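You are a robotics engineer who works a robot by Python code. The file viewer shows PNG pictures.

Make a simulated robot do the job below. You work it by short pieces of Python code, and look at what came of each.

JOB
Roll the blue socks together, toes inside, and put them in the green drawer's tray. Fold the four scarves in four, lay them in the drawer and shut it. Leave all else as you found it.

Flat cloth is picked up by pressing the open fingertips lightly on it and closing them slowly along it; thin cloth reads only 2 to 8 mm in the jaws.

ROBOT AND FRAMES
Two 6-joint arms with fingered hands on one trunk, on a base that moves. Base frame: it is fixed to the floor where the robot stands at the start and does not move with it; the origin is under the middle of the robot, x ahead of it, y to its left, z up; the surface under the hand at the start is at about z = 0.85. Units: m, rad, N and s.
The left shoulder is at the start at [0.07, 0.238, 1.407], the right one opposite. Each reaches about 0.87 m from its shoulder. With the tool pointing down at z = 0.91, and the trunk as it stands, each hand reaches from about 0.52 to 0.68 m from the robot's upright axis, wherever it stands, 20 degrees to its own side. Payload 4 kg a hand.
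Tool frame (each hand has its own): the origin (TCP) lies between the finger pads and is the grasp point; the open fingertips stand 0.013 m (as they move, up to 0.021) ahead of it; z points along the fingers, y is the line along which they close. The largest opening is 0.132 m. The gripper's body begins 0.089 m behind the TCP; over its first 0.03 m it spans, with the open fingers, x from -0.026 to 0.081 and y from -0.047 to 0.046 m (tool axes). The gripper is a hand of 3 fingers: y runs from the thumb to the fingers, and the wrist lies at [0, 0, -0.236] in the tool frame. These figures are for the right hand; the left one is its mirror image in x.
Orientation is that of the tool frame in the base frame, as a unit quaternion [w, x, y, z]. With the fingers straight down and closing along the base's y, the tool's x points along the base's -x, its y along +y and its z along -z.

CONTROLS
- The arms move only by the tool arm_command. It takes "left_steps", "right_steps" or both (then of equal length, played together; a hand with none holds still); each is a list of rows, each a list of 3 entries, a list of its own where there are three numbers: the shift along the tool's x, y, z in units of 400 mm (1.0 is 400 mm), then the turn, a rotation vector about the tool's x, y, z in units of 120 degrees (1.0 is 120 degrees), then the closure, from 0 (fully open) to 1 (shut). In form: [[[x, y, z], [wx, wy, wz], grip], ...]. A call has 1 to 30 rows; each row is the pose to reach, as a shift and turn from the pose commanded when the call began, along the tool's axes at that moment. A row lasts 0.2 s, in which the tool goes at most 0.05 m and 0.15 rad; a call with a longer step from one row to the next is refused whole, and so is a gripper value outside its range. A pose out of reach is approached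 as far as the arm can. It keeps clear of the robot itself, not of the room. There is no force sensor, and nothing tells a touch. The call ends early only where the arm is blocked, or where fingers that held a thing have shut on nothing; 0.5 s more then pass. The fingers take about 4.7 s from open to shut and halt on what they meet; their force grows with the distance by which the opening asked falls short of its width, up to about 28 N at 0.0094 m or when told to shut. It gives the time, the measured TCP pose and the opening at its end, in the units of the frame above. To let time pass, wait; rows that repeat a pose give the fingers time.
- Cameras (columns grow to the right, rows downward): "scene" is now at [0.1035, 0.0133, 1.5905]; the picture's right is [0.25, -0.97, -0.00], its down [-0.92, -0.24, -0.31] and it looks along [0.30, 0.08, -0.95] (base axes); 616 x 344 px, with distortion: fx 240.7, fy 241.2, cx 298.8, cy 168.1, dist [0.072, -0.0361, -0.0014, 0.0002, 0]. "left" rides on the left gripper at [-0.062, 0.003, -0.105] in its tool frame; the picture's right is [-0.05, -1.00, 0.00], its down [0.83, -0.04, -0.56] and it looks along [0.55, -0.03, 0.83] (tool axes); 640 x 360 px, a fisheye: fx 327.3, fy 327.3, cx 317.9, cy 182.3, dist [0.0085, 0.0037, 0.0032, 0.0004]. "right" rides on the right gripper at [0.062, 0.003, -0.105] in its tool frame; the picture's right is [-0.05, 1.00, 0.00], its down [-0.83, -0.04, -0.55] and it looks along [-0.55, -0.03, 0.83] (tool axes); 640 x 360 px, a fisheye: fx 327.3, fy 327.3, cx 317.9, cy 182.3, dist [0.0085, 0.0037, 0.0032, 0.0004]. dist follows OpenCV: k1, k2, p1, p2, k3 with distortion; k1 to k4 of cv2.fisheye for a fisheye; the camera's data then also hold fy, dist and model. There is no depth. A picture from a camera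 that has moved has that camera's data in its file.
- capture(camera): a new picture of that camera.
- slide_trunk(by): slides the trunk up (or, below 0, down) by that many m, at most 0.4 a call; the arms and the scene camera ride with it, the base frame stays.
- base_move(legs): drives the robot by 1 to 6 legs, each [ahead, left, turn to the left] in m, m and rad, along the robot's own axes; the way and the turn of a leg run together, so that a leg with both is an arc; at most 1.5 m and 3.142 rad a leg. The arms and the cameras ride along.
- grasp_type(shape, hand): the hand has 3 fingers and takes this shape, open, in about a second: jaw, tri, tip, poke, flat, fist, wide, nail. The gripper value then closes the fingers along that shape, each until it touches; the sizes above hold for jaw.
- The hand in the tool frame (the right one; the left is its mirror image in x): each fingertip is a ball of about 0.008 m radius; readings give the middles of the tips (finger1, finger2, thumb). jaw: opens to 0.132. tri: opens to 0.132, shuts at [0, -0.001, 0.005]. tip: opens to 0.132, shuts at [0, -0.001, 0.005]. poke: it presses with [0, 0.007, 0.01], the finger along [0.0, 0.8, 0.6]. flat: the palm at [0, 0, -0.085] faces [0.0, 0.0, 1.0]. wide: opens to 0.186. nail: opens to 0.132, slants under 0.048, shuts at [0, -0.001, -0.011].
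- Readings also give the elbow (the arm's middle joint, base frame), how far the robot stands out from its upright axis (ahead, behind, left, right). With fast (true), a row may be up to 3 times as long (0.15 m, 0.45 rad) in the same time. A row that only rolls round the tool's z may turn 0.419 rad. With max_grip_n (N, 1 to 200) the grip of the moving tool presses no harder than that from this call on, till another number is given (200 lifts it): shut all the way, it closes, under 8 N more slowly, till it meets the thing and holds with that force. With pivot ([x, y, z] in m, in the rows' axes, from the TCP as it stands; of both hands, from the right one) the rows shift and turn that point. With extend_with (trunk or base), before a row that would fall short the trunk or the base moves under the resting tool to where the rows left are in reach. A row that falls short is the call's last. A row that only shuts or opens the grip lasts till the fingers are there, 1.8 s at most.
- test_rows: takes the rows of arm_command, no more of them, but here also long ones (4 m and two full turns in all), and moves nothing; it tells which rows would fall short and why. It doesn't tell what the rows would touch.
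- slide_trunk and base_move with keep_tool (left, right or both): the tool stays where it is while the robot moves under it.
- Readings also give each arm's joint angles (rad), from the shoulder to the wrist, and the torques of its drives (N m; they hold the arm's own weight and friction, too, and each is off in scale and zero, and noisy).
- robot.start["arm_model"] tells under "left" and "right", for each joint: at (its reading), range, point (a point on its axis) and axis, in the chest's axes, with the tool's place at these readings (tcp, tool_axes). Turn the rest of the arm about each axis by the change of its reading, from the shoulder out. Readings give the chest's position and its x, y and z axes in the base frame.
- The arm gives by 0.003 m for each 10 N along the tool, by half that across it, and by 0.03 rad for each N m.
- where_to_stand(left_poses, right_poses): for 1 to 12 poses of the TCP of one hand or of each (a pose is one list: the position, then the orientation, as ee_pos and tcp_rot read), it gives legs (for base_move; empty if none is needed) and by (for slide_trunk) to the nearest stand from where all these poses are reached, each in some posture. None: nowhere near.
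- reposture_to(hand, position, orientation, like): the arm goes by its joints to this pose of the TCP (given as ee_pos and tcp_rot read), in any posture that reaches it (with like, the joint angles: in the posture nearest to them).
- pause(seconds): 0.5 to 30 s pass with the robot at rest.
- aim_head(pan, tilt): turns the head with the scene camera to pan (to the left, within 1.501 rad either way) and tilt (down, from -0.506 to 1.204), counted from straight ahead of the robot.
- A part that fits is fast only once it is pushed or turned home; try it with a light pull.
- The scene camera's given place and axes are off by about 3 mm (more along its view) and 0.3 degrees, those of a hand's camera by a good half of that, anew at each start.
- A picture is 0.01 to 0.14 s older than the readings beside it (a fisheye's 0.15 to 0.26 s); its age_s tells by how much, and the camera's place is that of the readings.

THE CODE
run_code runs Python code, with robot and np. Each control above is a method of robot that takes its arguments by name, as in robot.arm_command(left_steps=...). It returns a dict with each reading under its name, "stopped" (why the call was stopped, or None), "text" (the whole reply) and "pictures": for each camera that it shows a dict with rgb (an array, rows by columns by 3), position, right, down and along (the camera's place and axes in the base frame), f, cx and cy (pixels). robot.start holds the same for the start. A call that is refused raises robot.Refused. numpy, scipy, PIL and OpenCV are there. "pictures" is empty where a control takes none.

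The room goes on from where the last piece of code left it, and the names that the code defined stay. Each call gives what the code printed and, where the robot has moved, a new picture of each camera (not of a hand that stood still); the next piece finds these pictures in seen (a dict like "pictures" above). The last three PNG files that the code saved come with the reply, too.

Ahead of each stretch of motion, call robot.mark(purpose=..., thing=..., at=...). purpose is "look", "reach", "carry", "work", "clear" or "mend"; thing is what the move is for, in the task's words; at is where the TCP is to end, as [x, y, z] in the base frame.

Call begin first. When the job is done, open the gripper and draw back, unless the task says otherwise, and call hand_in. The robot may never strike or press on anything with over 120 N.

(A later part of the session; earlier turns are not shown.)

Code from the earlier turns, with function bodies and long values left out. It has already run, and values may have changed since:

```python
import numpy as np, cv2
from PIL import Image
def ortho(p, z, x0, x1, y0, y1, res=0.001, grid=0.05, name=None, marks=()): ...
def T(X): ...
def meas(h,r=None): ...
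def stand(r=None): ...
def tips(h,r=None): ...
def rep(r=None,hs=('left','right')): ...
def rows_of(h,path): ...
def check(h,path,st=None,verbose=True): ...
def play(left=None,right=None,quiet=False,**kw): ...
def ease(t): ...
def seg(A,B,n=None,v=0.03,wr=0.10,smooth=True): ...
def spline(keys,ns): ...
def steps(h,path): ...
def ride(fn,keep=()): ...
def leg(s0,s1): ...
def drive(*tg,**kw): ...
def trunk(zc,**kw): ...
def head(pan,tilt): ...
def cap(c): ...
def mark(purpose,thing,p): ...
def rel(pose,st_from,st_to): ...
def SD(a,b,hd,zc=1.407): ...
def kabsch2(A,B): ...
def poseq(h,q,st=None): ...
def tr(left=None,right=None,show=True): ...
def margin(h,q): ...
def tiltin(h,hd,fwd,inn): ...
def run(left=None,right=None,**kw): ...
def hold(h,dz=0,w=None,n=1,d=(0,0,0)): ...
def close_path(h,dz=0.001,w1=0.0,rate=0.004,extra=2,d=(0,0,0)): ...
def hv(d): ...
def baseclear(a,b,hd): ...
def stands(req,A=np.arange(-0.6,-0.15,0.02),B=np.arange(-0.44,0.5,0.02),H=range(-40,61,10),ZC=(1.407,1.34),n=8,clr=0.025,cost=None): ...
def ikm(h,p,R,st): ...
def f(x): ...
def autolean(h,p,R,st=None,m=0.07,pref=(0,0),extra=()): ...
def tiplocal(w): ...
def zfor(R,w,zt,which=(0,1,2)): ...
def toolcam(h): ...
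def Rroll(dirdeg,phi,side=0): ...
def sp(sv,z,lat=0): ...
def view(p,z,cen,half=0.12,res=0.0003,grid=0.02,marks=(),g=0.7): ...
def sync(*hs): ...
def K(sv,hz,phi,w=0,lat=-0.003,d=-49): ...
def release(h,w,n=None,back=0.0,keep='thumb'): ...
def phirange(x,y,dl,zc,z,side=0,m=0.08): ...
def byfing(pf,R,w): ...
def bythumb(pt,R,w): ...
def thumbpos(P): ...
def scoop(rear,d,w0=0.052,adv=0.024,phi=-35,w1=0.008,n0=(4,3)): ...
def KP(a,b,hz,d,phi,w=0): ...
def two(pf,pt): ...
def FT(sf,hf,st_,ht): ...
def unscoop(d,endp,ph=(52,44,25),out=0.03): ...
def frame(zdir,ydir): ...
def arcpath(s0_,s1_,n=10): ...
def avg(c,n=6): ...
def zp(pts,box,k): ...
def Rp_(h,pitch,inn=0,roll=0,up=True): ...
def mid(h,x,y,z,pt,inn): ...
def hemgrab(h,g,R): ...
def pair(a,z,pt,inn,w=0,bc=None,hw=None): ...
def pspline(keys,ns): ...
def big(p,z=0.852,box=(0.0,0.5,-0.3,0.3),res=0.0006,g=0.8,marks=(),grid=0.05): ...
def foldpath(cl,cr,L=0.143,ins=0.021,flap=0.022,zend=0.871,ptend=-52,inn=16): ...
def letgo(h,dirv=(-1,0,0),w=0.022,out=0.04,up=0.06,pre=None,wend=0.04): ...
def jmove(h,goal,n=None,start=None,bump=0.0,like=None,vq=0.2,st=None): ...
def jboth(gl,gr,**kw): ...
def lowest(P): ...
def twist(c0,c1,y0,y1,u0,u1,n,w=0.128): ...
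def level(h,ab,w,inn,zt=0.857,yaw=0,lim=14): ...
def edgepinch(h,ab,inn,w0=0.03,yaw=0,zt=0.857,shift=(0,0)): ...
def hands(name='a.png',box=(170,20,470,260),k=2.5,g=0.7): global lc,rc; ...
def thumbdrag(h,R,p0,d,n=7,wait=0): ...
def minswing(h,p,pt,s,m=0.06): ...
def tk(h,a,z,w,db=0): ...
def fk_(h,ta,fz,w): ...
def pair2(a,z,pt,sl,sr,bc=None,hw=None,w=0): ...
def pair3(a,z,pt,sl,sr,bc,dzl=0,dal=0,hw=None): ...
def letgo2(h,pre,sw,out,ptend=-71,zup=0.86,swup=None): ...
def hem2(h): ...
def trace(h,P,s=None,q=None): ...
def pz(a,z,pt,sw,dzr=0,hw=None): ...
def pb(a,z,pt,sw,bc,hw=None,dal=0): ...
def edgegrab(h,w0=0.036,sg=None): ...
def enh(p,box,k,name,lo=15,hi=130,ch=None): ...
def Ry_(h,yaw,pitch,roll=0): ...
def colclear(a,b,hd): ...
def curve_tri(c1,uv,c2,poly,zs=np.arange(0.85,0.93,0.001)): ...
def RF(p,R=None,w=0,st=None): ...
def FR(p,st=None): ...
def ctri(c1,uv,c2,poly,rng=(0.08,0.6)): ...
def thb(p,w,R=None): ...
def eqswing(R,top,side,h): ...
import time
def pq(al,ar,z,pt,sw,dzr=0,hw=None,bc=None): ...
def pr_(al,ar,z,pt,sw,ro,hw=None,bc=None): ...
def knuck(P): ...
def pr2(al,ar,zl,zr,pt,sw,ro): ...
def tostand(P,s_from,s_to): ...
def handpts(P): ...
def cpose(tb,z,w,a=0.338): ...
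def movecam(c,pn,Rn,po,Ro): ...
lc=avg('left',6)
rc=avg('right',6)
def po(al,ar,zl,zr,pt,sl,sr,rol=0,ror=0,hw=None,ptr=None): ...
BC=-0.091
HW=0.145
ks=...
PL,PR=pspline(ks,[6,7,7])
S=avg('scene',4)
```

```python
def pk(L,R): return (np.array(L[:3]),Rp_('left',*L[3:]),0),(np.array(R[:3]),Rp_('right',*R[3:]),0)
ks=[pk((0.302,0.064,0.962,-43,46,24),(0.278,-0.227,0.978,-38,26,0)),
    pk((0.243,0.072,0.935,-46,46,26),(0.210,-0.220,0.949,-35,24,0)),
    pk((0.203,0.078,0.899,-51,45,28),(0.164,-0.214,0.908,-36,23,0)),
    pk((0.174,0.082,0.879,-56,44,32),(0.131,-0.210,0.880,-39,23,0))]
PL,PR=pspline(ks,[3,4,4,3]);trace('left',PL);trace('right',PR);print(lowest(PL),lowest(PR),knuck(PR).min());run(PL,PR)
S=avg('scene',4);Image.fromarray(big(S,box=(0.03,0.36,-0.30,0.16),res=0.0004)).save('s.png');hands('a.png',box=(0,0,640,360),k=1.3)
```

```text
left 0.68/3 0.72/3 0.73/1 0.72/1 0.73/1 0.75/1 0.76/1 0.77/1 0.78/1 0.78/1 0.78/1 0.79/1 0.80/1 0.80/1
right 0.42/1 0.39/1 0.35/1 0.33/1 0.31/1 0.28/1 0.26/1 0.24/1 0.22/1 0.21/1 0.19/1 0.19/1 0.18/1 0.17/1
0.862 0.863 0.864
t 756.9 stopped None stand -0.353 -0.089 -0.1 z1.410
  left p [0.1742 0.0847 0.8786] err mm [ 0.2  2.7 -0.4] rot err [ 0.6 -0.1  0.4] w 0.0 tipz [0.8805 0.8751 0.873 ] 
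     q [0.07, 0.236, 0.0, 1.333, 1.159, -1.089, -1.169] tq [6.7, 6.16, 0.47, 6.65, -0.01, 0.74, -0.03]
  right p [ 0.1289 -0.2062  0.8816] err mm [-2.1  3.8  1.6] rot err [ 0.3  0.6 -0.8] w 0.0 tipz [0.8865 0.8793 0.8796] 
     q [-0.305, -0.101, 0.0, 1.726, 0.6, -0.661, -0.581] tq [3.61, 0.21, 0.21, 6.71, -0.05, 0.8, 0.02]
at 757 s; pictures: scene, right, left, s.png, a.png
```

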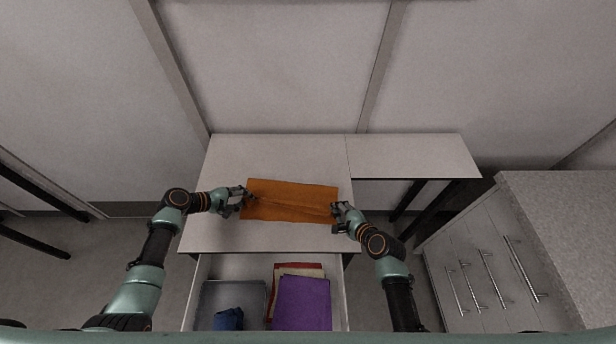

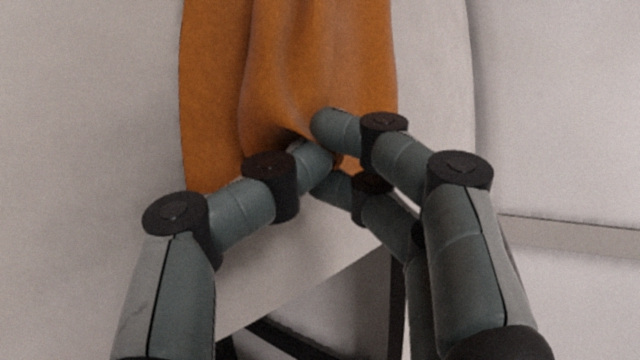

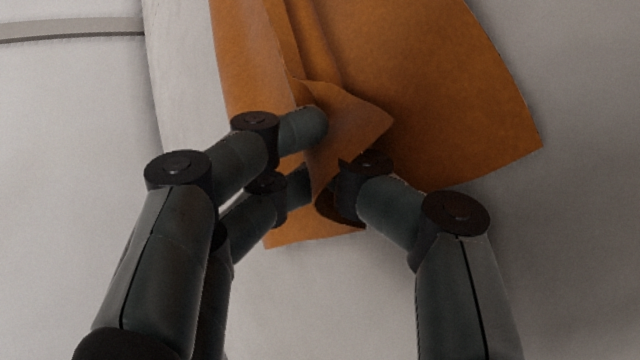

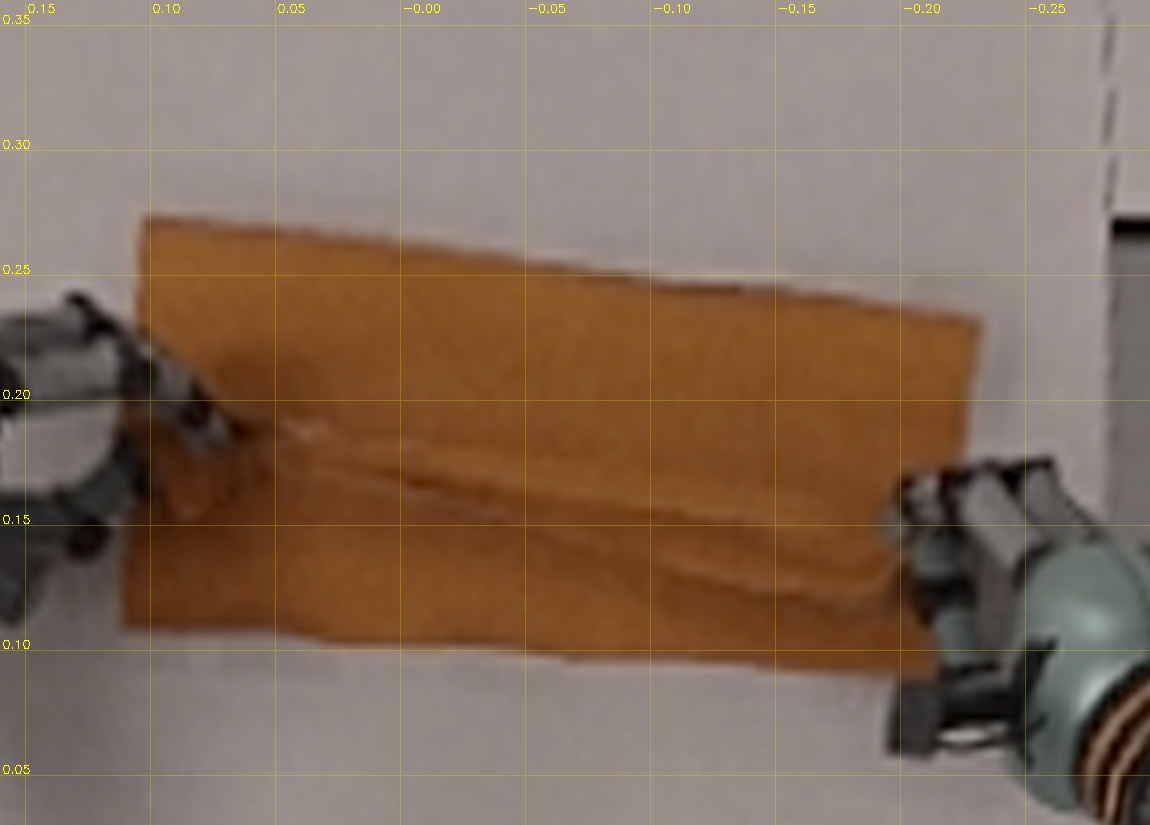

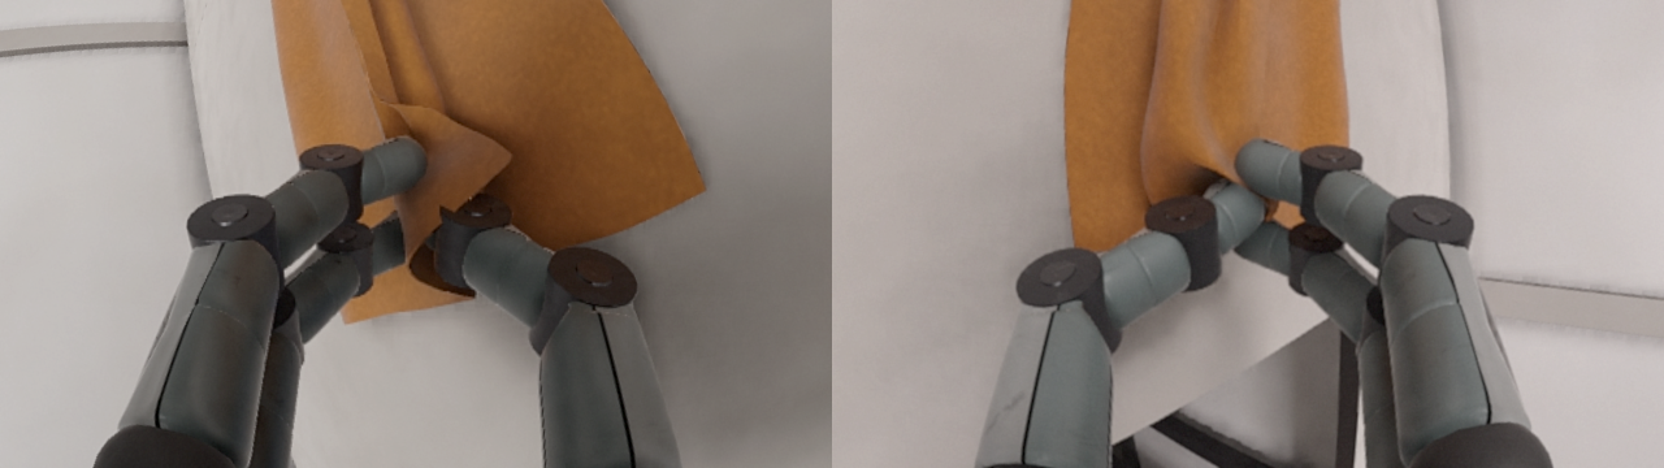

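```python
mark('mend','first fold of the orange scarf',(0.17,-0.212,0.872))
ks=[pk((0.235,0.073,0.935,-48,46,26),(0.215,-0.219,0.952,-30,24,0)),
    pk((0.318,0.062,0.962,-43,46,24),(0.318,-0.230,0.972,-24,26,0)),
    pk((0.290,0.066,0.955,-44,46,24),(0.287,-0.226,0.962,-20,25,0)),
    pk((0.248,0.071,0.928,-46,46,26),(0.245,-0.221,0.928,-22,24,0)),
    pk((0.208,0.077,0.895,-51,45,28),(0.207,-0.216,0.896,-29,23,0)),
    pk((0.178,0.081,0.878,-56,44,32),(0.178,-0.212,0.873,-39,23,0))]
PL,PR=pspline(ks,[4,5,3,3,3,3]);trace('left',PL);trace('right',PR);print(lowest(PL),lowest(PR),knuck(PR).min(),max(np.linalg.norm(a[0]-b[0]) for a,b in zip(PL,PR)));run(PL,PR)
S=avg('scene',4);Image.fromarray(big(S,box=(0.03,0.36,-0.30,0.16),res=0.0004)).save('s.png');hands('a.png',box=(0,0,640,360),k=1.3)
```

```text
left 0.80/1 0.79/1 0.78/1 0.77/1 0.74/1 0.72/1 0.73/1 0.69/3 0.66/3 0.68/3 0.73/1 0.72/1 0.71/1 0.72/1 0.74/1 0.75/1 0.76/1 0.76/1 0.77/1 0.78/1 0.78/1
right 0.19/1 0.21/1 0.23/1 0.26/1 0.29/1 0.32/1 0.34/1 0.36/1 0.37/1 0.36/1 0.34/1 0.33/1 0.31/1 0.30/1 0.28/1 0.27/1 0.25/1 0.23/1 0.23/1 0.22/1 0.21/1
0.861 0.856 0.857 0.2943834760510273
t 761.7 stopped None stand -0.352 -0.089 -0.1 z1.410
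  left p [0.1775 0.0851 0.8779] err mm [-0.5  4.1 -0.1] rot err [ 0.8 -0.1  0.5] w 0.0 tipz [0.8797 0.8744 0.8723] 
     q [0.08, 0.234, 0.0, 1.321, 1.155, -1.089, -1.173] tq [6.46, 4.82, 0.61, 6.65, 0.21, 0.4, -0.05]
  right p [ 0.1748 -0.2095  0.8737] err mm [-3.2  2.5  0.7] rot err [ 0.2  0.8 -0.7] w 0.0 tipz [0.8786 0.8714 0.8717] 
     q [-0.159, -0.079, 0.0, 1.58, 0.604, -0.656, -0.562] tq [5.92, -0.21, 0.27, 6.78, 0.1, 0.71, 0.03]
at 762 s; pictures: scene, right, left, s.png, a.png
```

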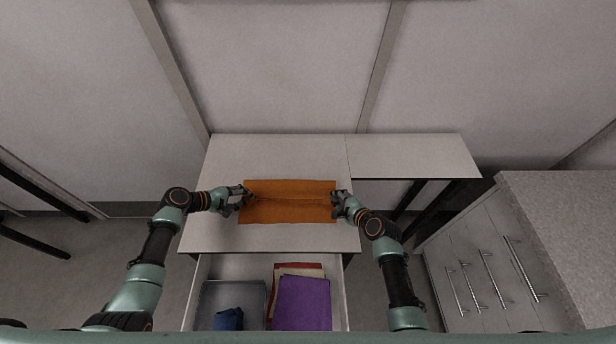

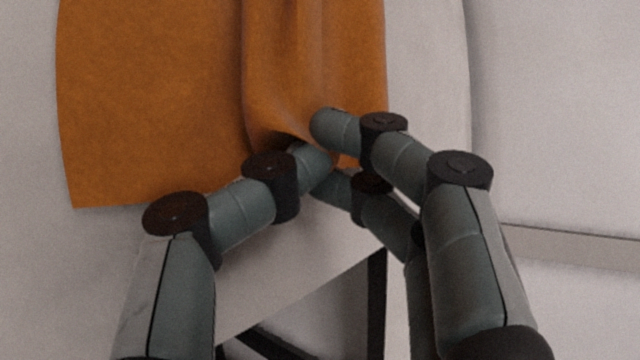

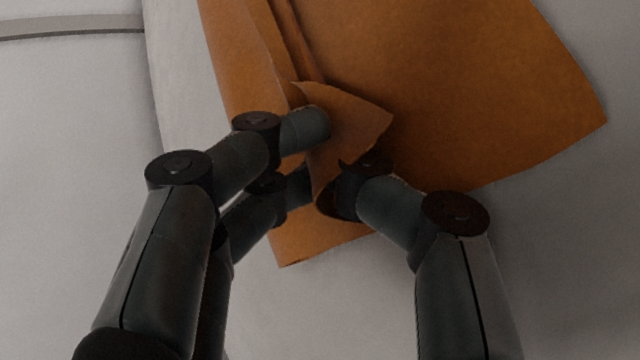

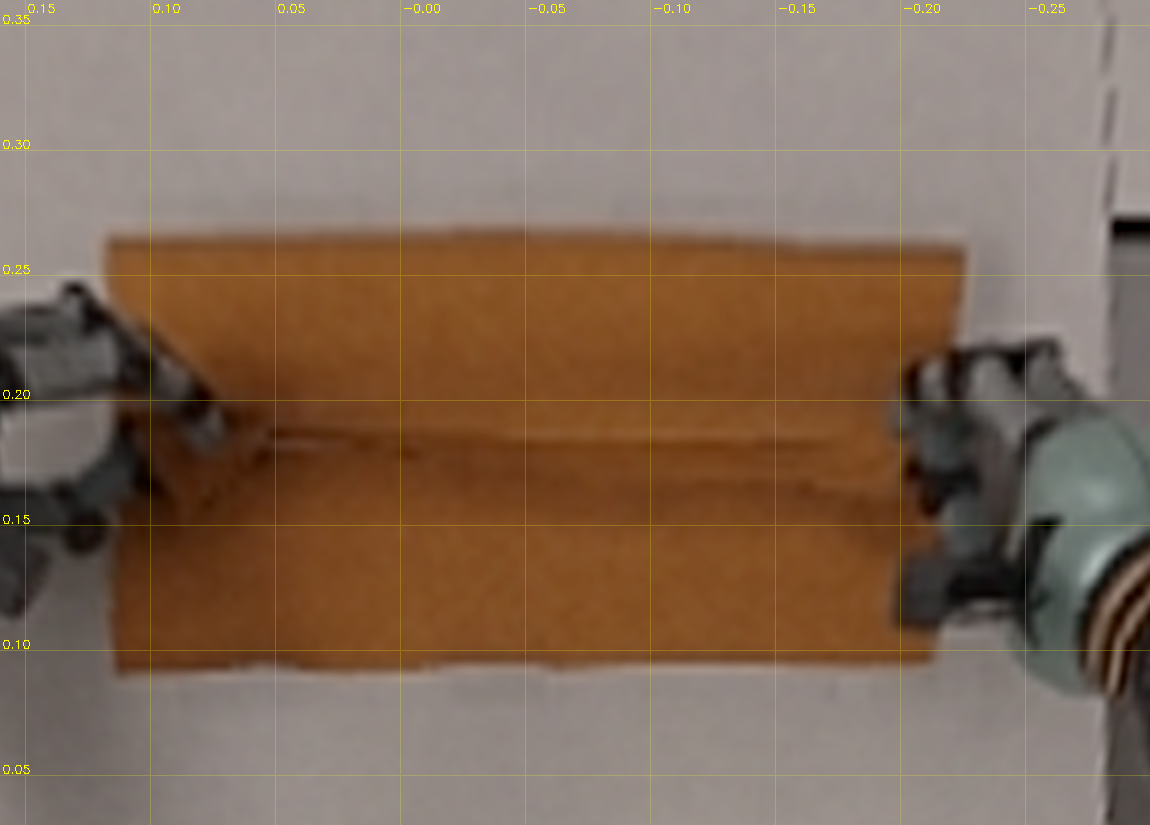

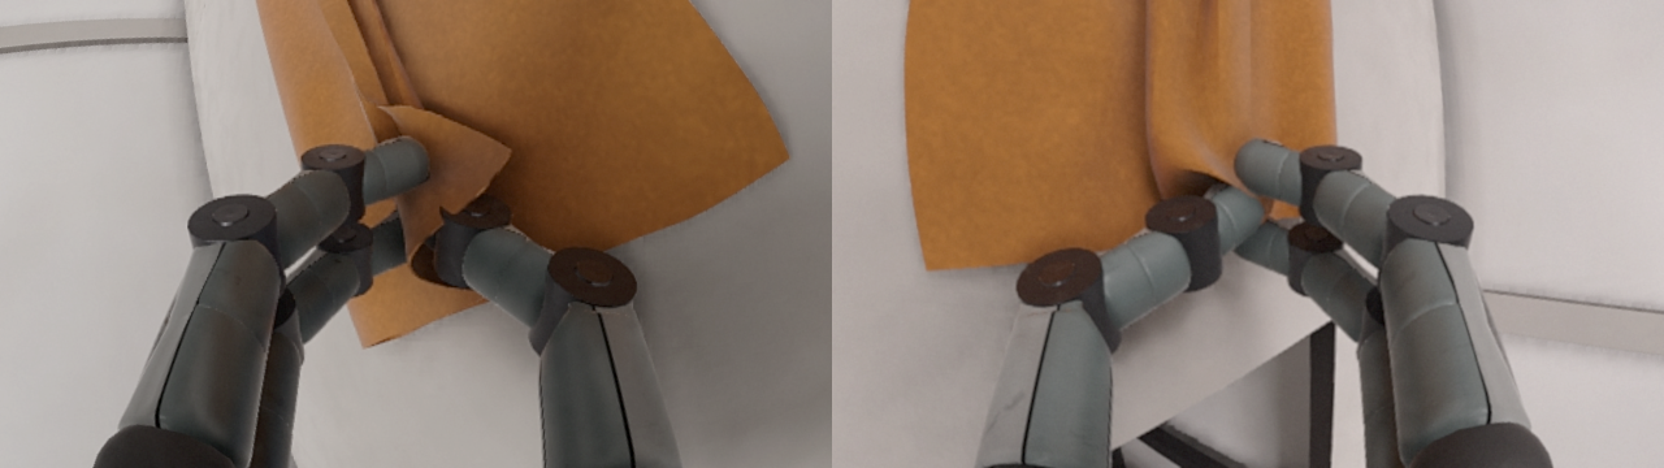

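```python
mark('work','first fold of the orange scarf',(0.145,-0.21,0.872))
ks=[pk((0.134,0.084,0.875,-58,44,38),(0.146,-0.211,0.872,-39,23,0))]
PL,PR=pspline(ks,[7]);trace('left',PL);trace('right',PR);print(lowest(PL),lowest(PR));run(PL,PR)
S=avg('scene',4);Image.fromarray(big(S,box=(0.03,0.36,-0.30,0.16),res=0.0004)).save('s.png');hands('a.png',box=(120,0,520,260),k=2.2)
```

```text
left 0.79/1 0.80/1 0.81/1 0.82/1 0.83/1 0.84/1 0.85/1
right 0.20/1 0.20/1 0.20/1 0.20/1 0.20/1 0.19/1 0.19/1
0.858 0.855
t 763.6 stopped None stand -0.353 -0.089 -0.1 z1.410
  left p [0.1337 0.0875 0.8749] err mm [-0.3  3.5 -0.1] rot err [ 1.  -0.2  0.2] w 0.0 tipz [0.8757 0.8721 0.8692] 
     q [-0.047, 0.265, 0.0, 1.457, 1.164, -1.094, -1.225] tq [4.86, 5.49, 0.57, 6.24, 0.29, 0.4, -0.05]
  right p [ 0.1439 -0.2079  0.8737] err mm [-2.1  3.1  1.7] rot err [ 0.2  0.8 -0.7] w 0.0 tipz [0.8786 0.8714 0.8717] 
     q [-0.251, -0.089, 0.0, 1.662, 0.611, -0.651, -0.585] tq [4.55, -0.74, 0.39, 6.82, 0.14, 0.79, 0.0]
at 764 s; pictures: scene, right, left, s.png, a.png
```

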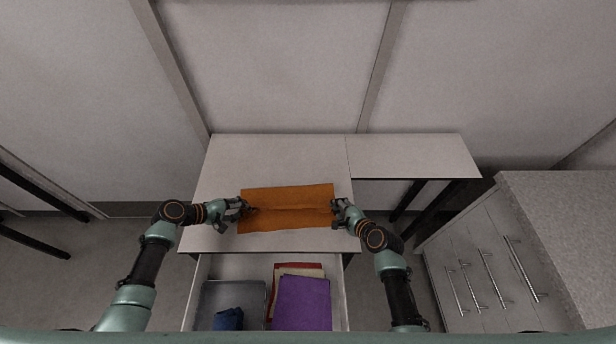

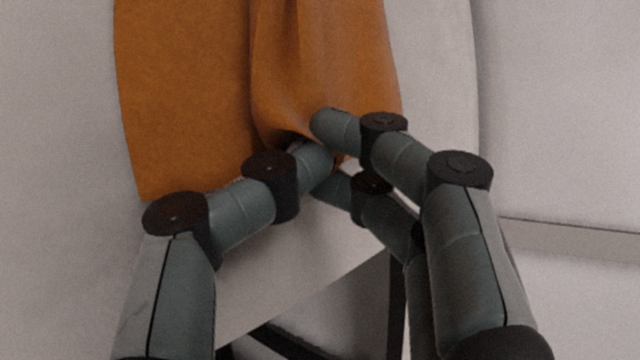

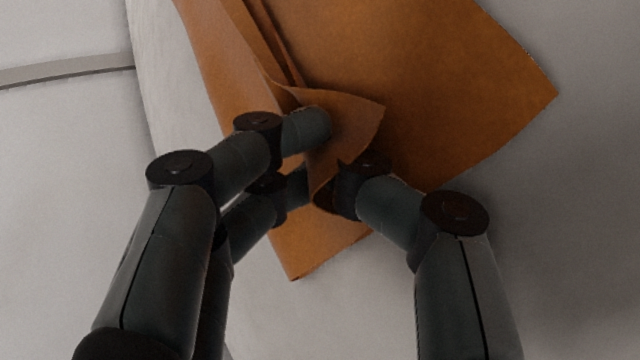

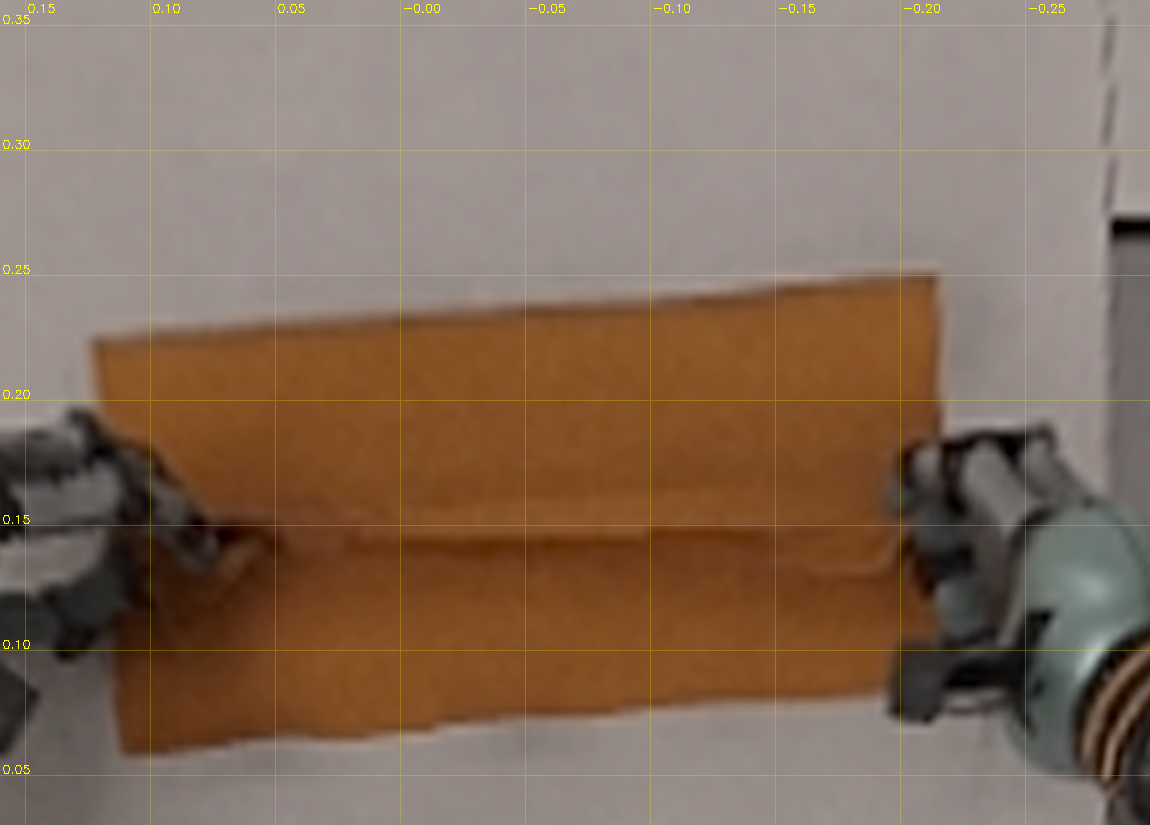

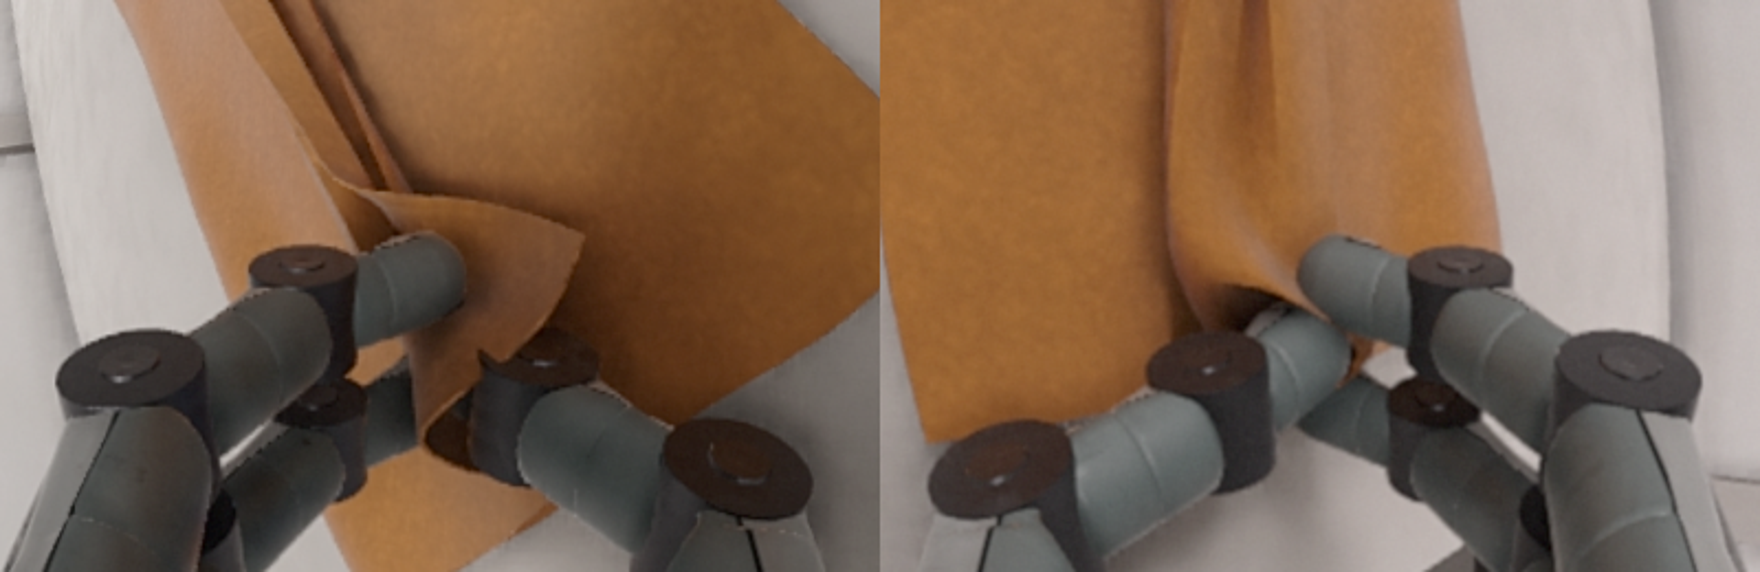

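```python
mark('clear','orange scarf',(0.085,-0.235,0.93))
PR=letgo('right',dirv=(-0.93,-0.36,0.03),out=0.04,w=0.018,up=0.05,wend=0.03);print(lowest(PR),knuck(PR).min());trace('right',PR);run(None,PR)
S=avg('scene',4);Image.fromarray(big(S,box=(0.03,0.36,-0.30,0.16),res=0.0004)).save('s.png');hands('a.png',box=(120,0,520,260),k=2.2)
```

```text
0.854 0.857
right 0.19/1 0.19/1 0.19/1 0.19/1 0.20/1 0.21/1 0.23/1 0.26/1 0.27/1 0.28/1 0.29/1 0.30/1 0.30/1
t 766.6 stopped None stand -0.353 -0.089 -0.1 z1.410
  right p [ 0.1009 -0.2286  0.9354] err mm [-2.1  2.2  1.6] rot err [ 0.1  0.9 -0.7] w 0.0284 tipz [0.9535 0.9465 0.9144] 
     q [-0.415, -0.037, 0.0, 1.988, 0.557, -0.787, -0.443] tq [2.63, -0.42, 0.22, 6.7, 0.54, 0.61, -0.02]
at 767 s; pictures: scene, right, s.png, a.png
```

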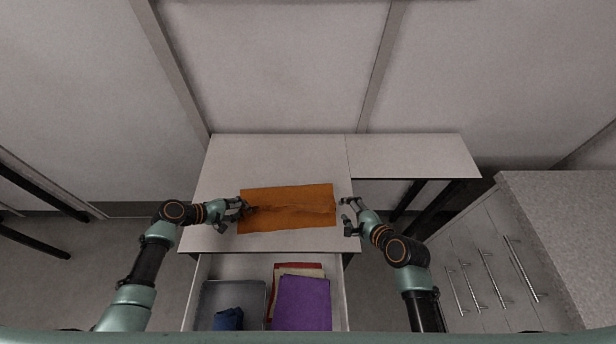

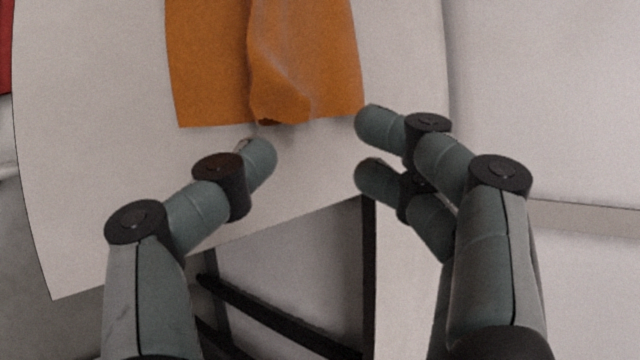

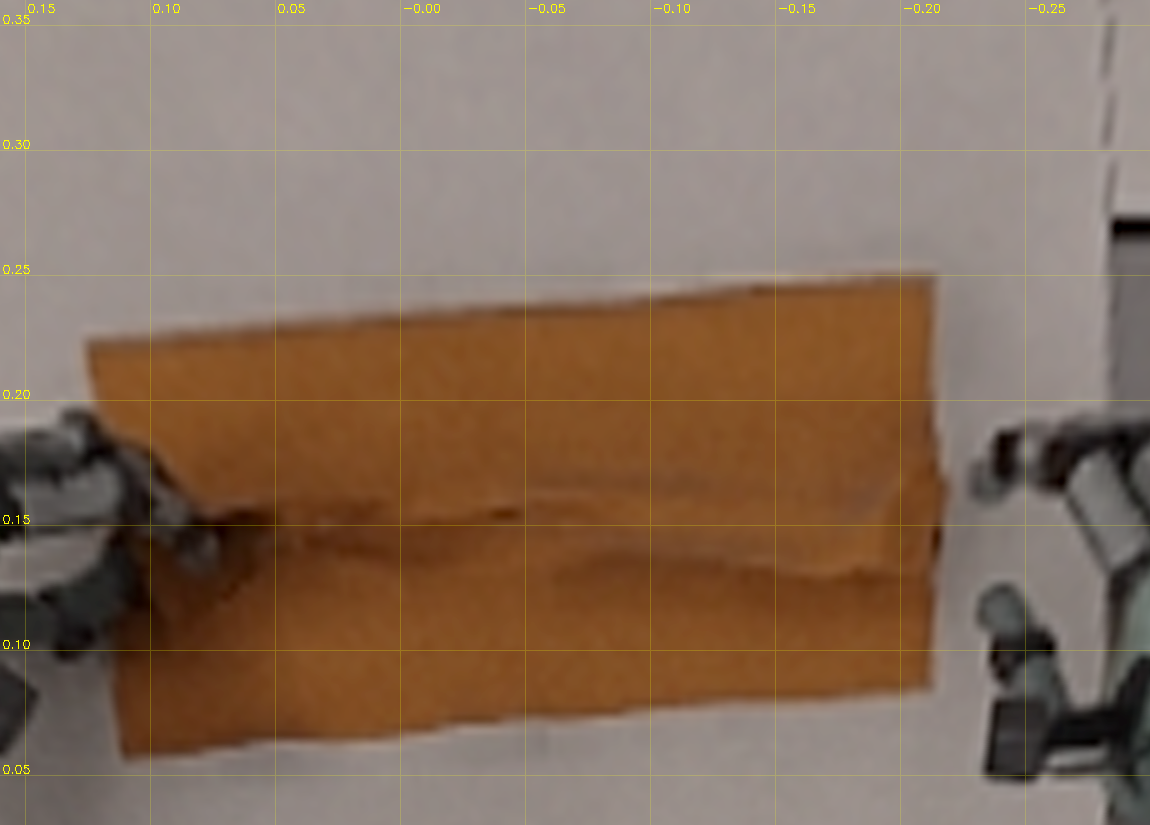

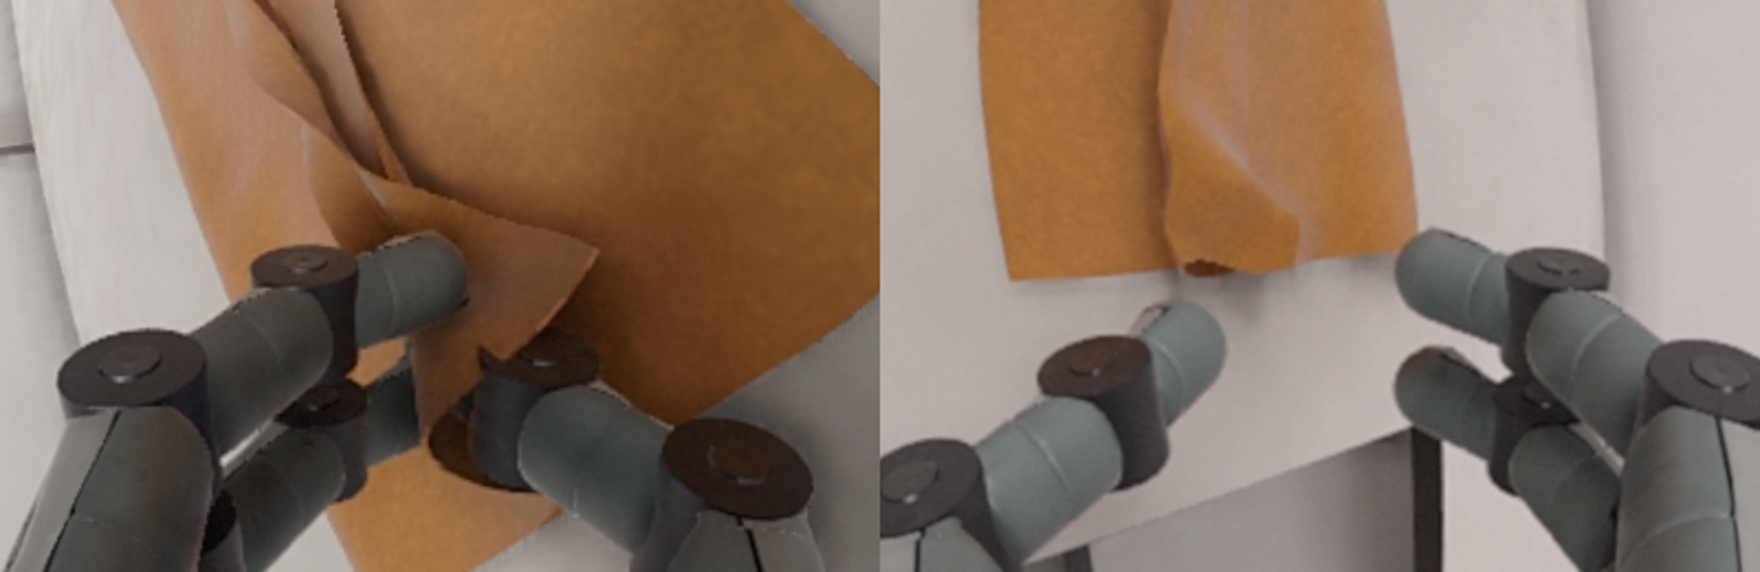

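```python
import inspect
rep()
sc=avg('scene')
Image.fromarray(big(sc,0.855,(-0.02,0.34,-0.3,0.2),res=0.0005)).save('a.png')
hands('b.png',box=(120,0,520,360),k=2)
enh(sc,(150,60,520,300),3.5,'c.png',lo=10,hi=220)
```

```text
t 766.6 stopped None stand -0.353 -0.089 -0.1 z1.410
  left p [0.1338 0.0879 0.8745] err mm [-0.2  3.9 -0.5] rot err [ 1.  -0.2  0.2] w 0.0 tipz [0.8753 0.8717 0.8688] 
     q [-0.045, 0.265, 0.0, 1.456, 1.164, -1.094, -1.227] tq [5.04, 3.71, 0.68, 7.04, 0.75, 0.14, 0.0]
  right p [ 0.1009 -0.2286  0.9354] err mm [-2.1  2.2  1.6] rot err [ 0.1  0.9 -0.7] w 0.0284 tipz [0.9535 0.9465 0.9144] 
     q [-0.415, -0.037, 0.0, 1.988, 0.557, -0.787, -0.443] tq [2.63, -0.42, 0.22, 6.7, 0.54, 0.61, -0.02]
at 767 s; pictures: a.png, b.png, c.png
```

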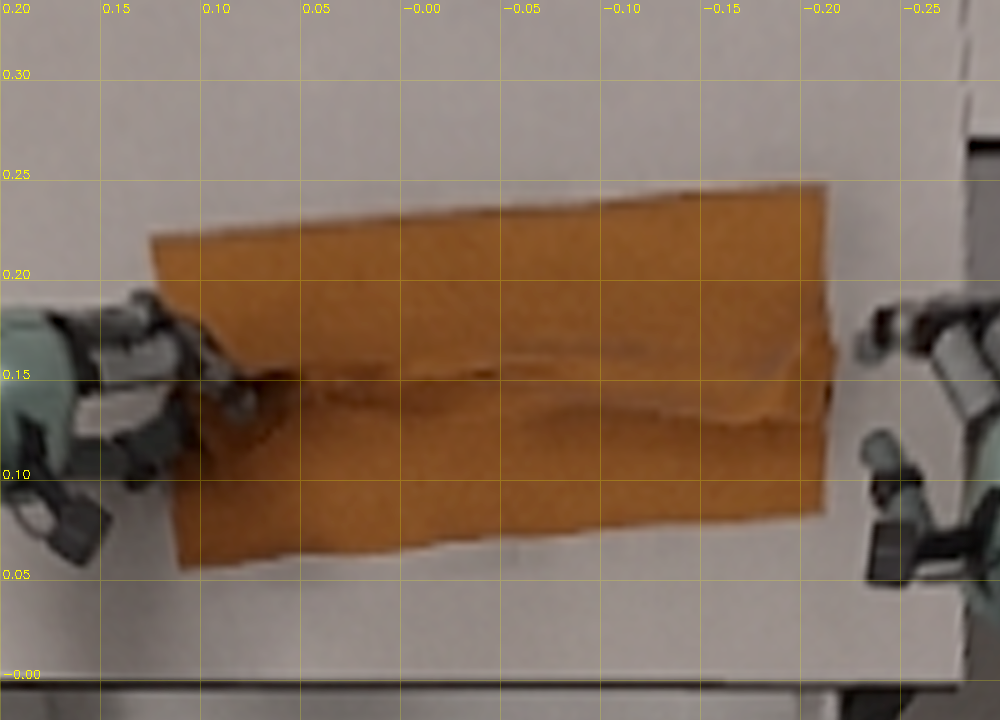

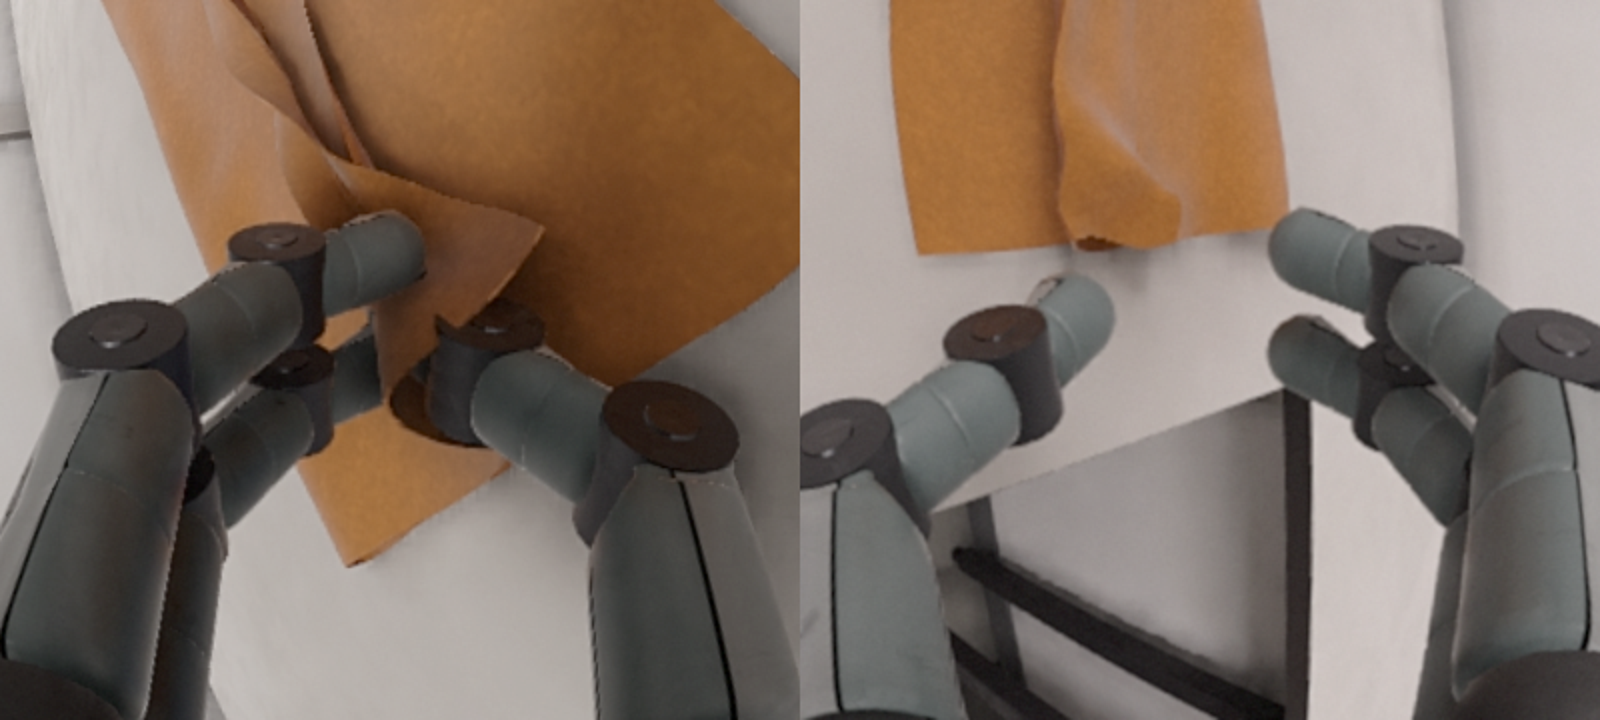

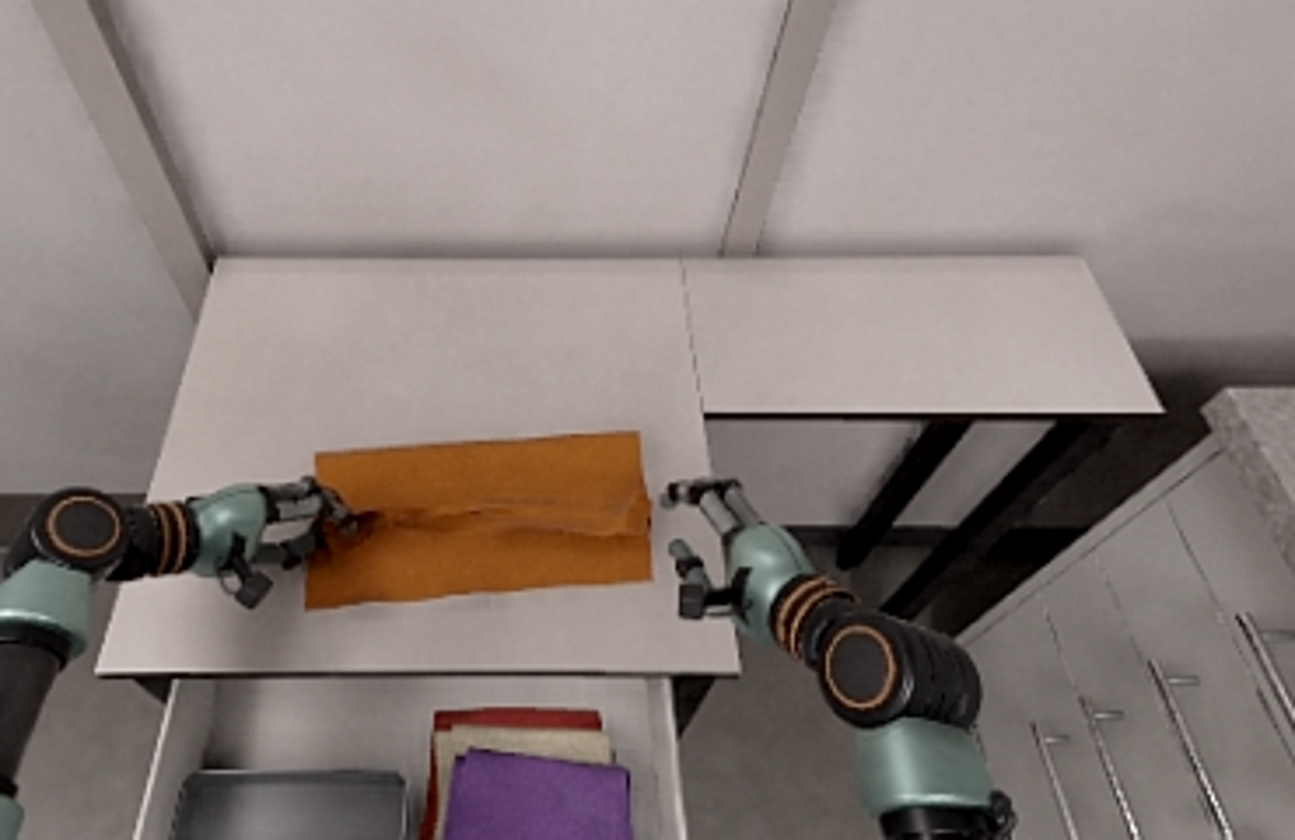

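```python
enh(lc,(120,0,440,300),4,'a.png',lo=10,hi=230)
enh(rc,(130,0,400,160),5,'b.png',lo=40,hi=230)
a=ortho(sc,0.856,0.04,0.26,-0.25,0.14,res=0.0003,grid=0.05).astype(float)
a=np.clip((a-25)/(170-25),0,1)**0.9*255
Image.fromarray(a.astype(np.uint8)).save('c.png')
print(lc['position'],rc['position'],sc['position'])
```

```text
[0.045  0.1228 0.9506] [ 0.0107 -0.2122  1.0154] [-0.227  -0.0892  1.6123]
at 767 s; pictures: a.png, b.png, c.png
```

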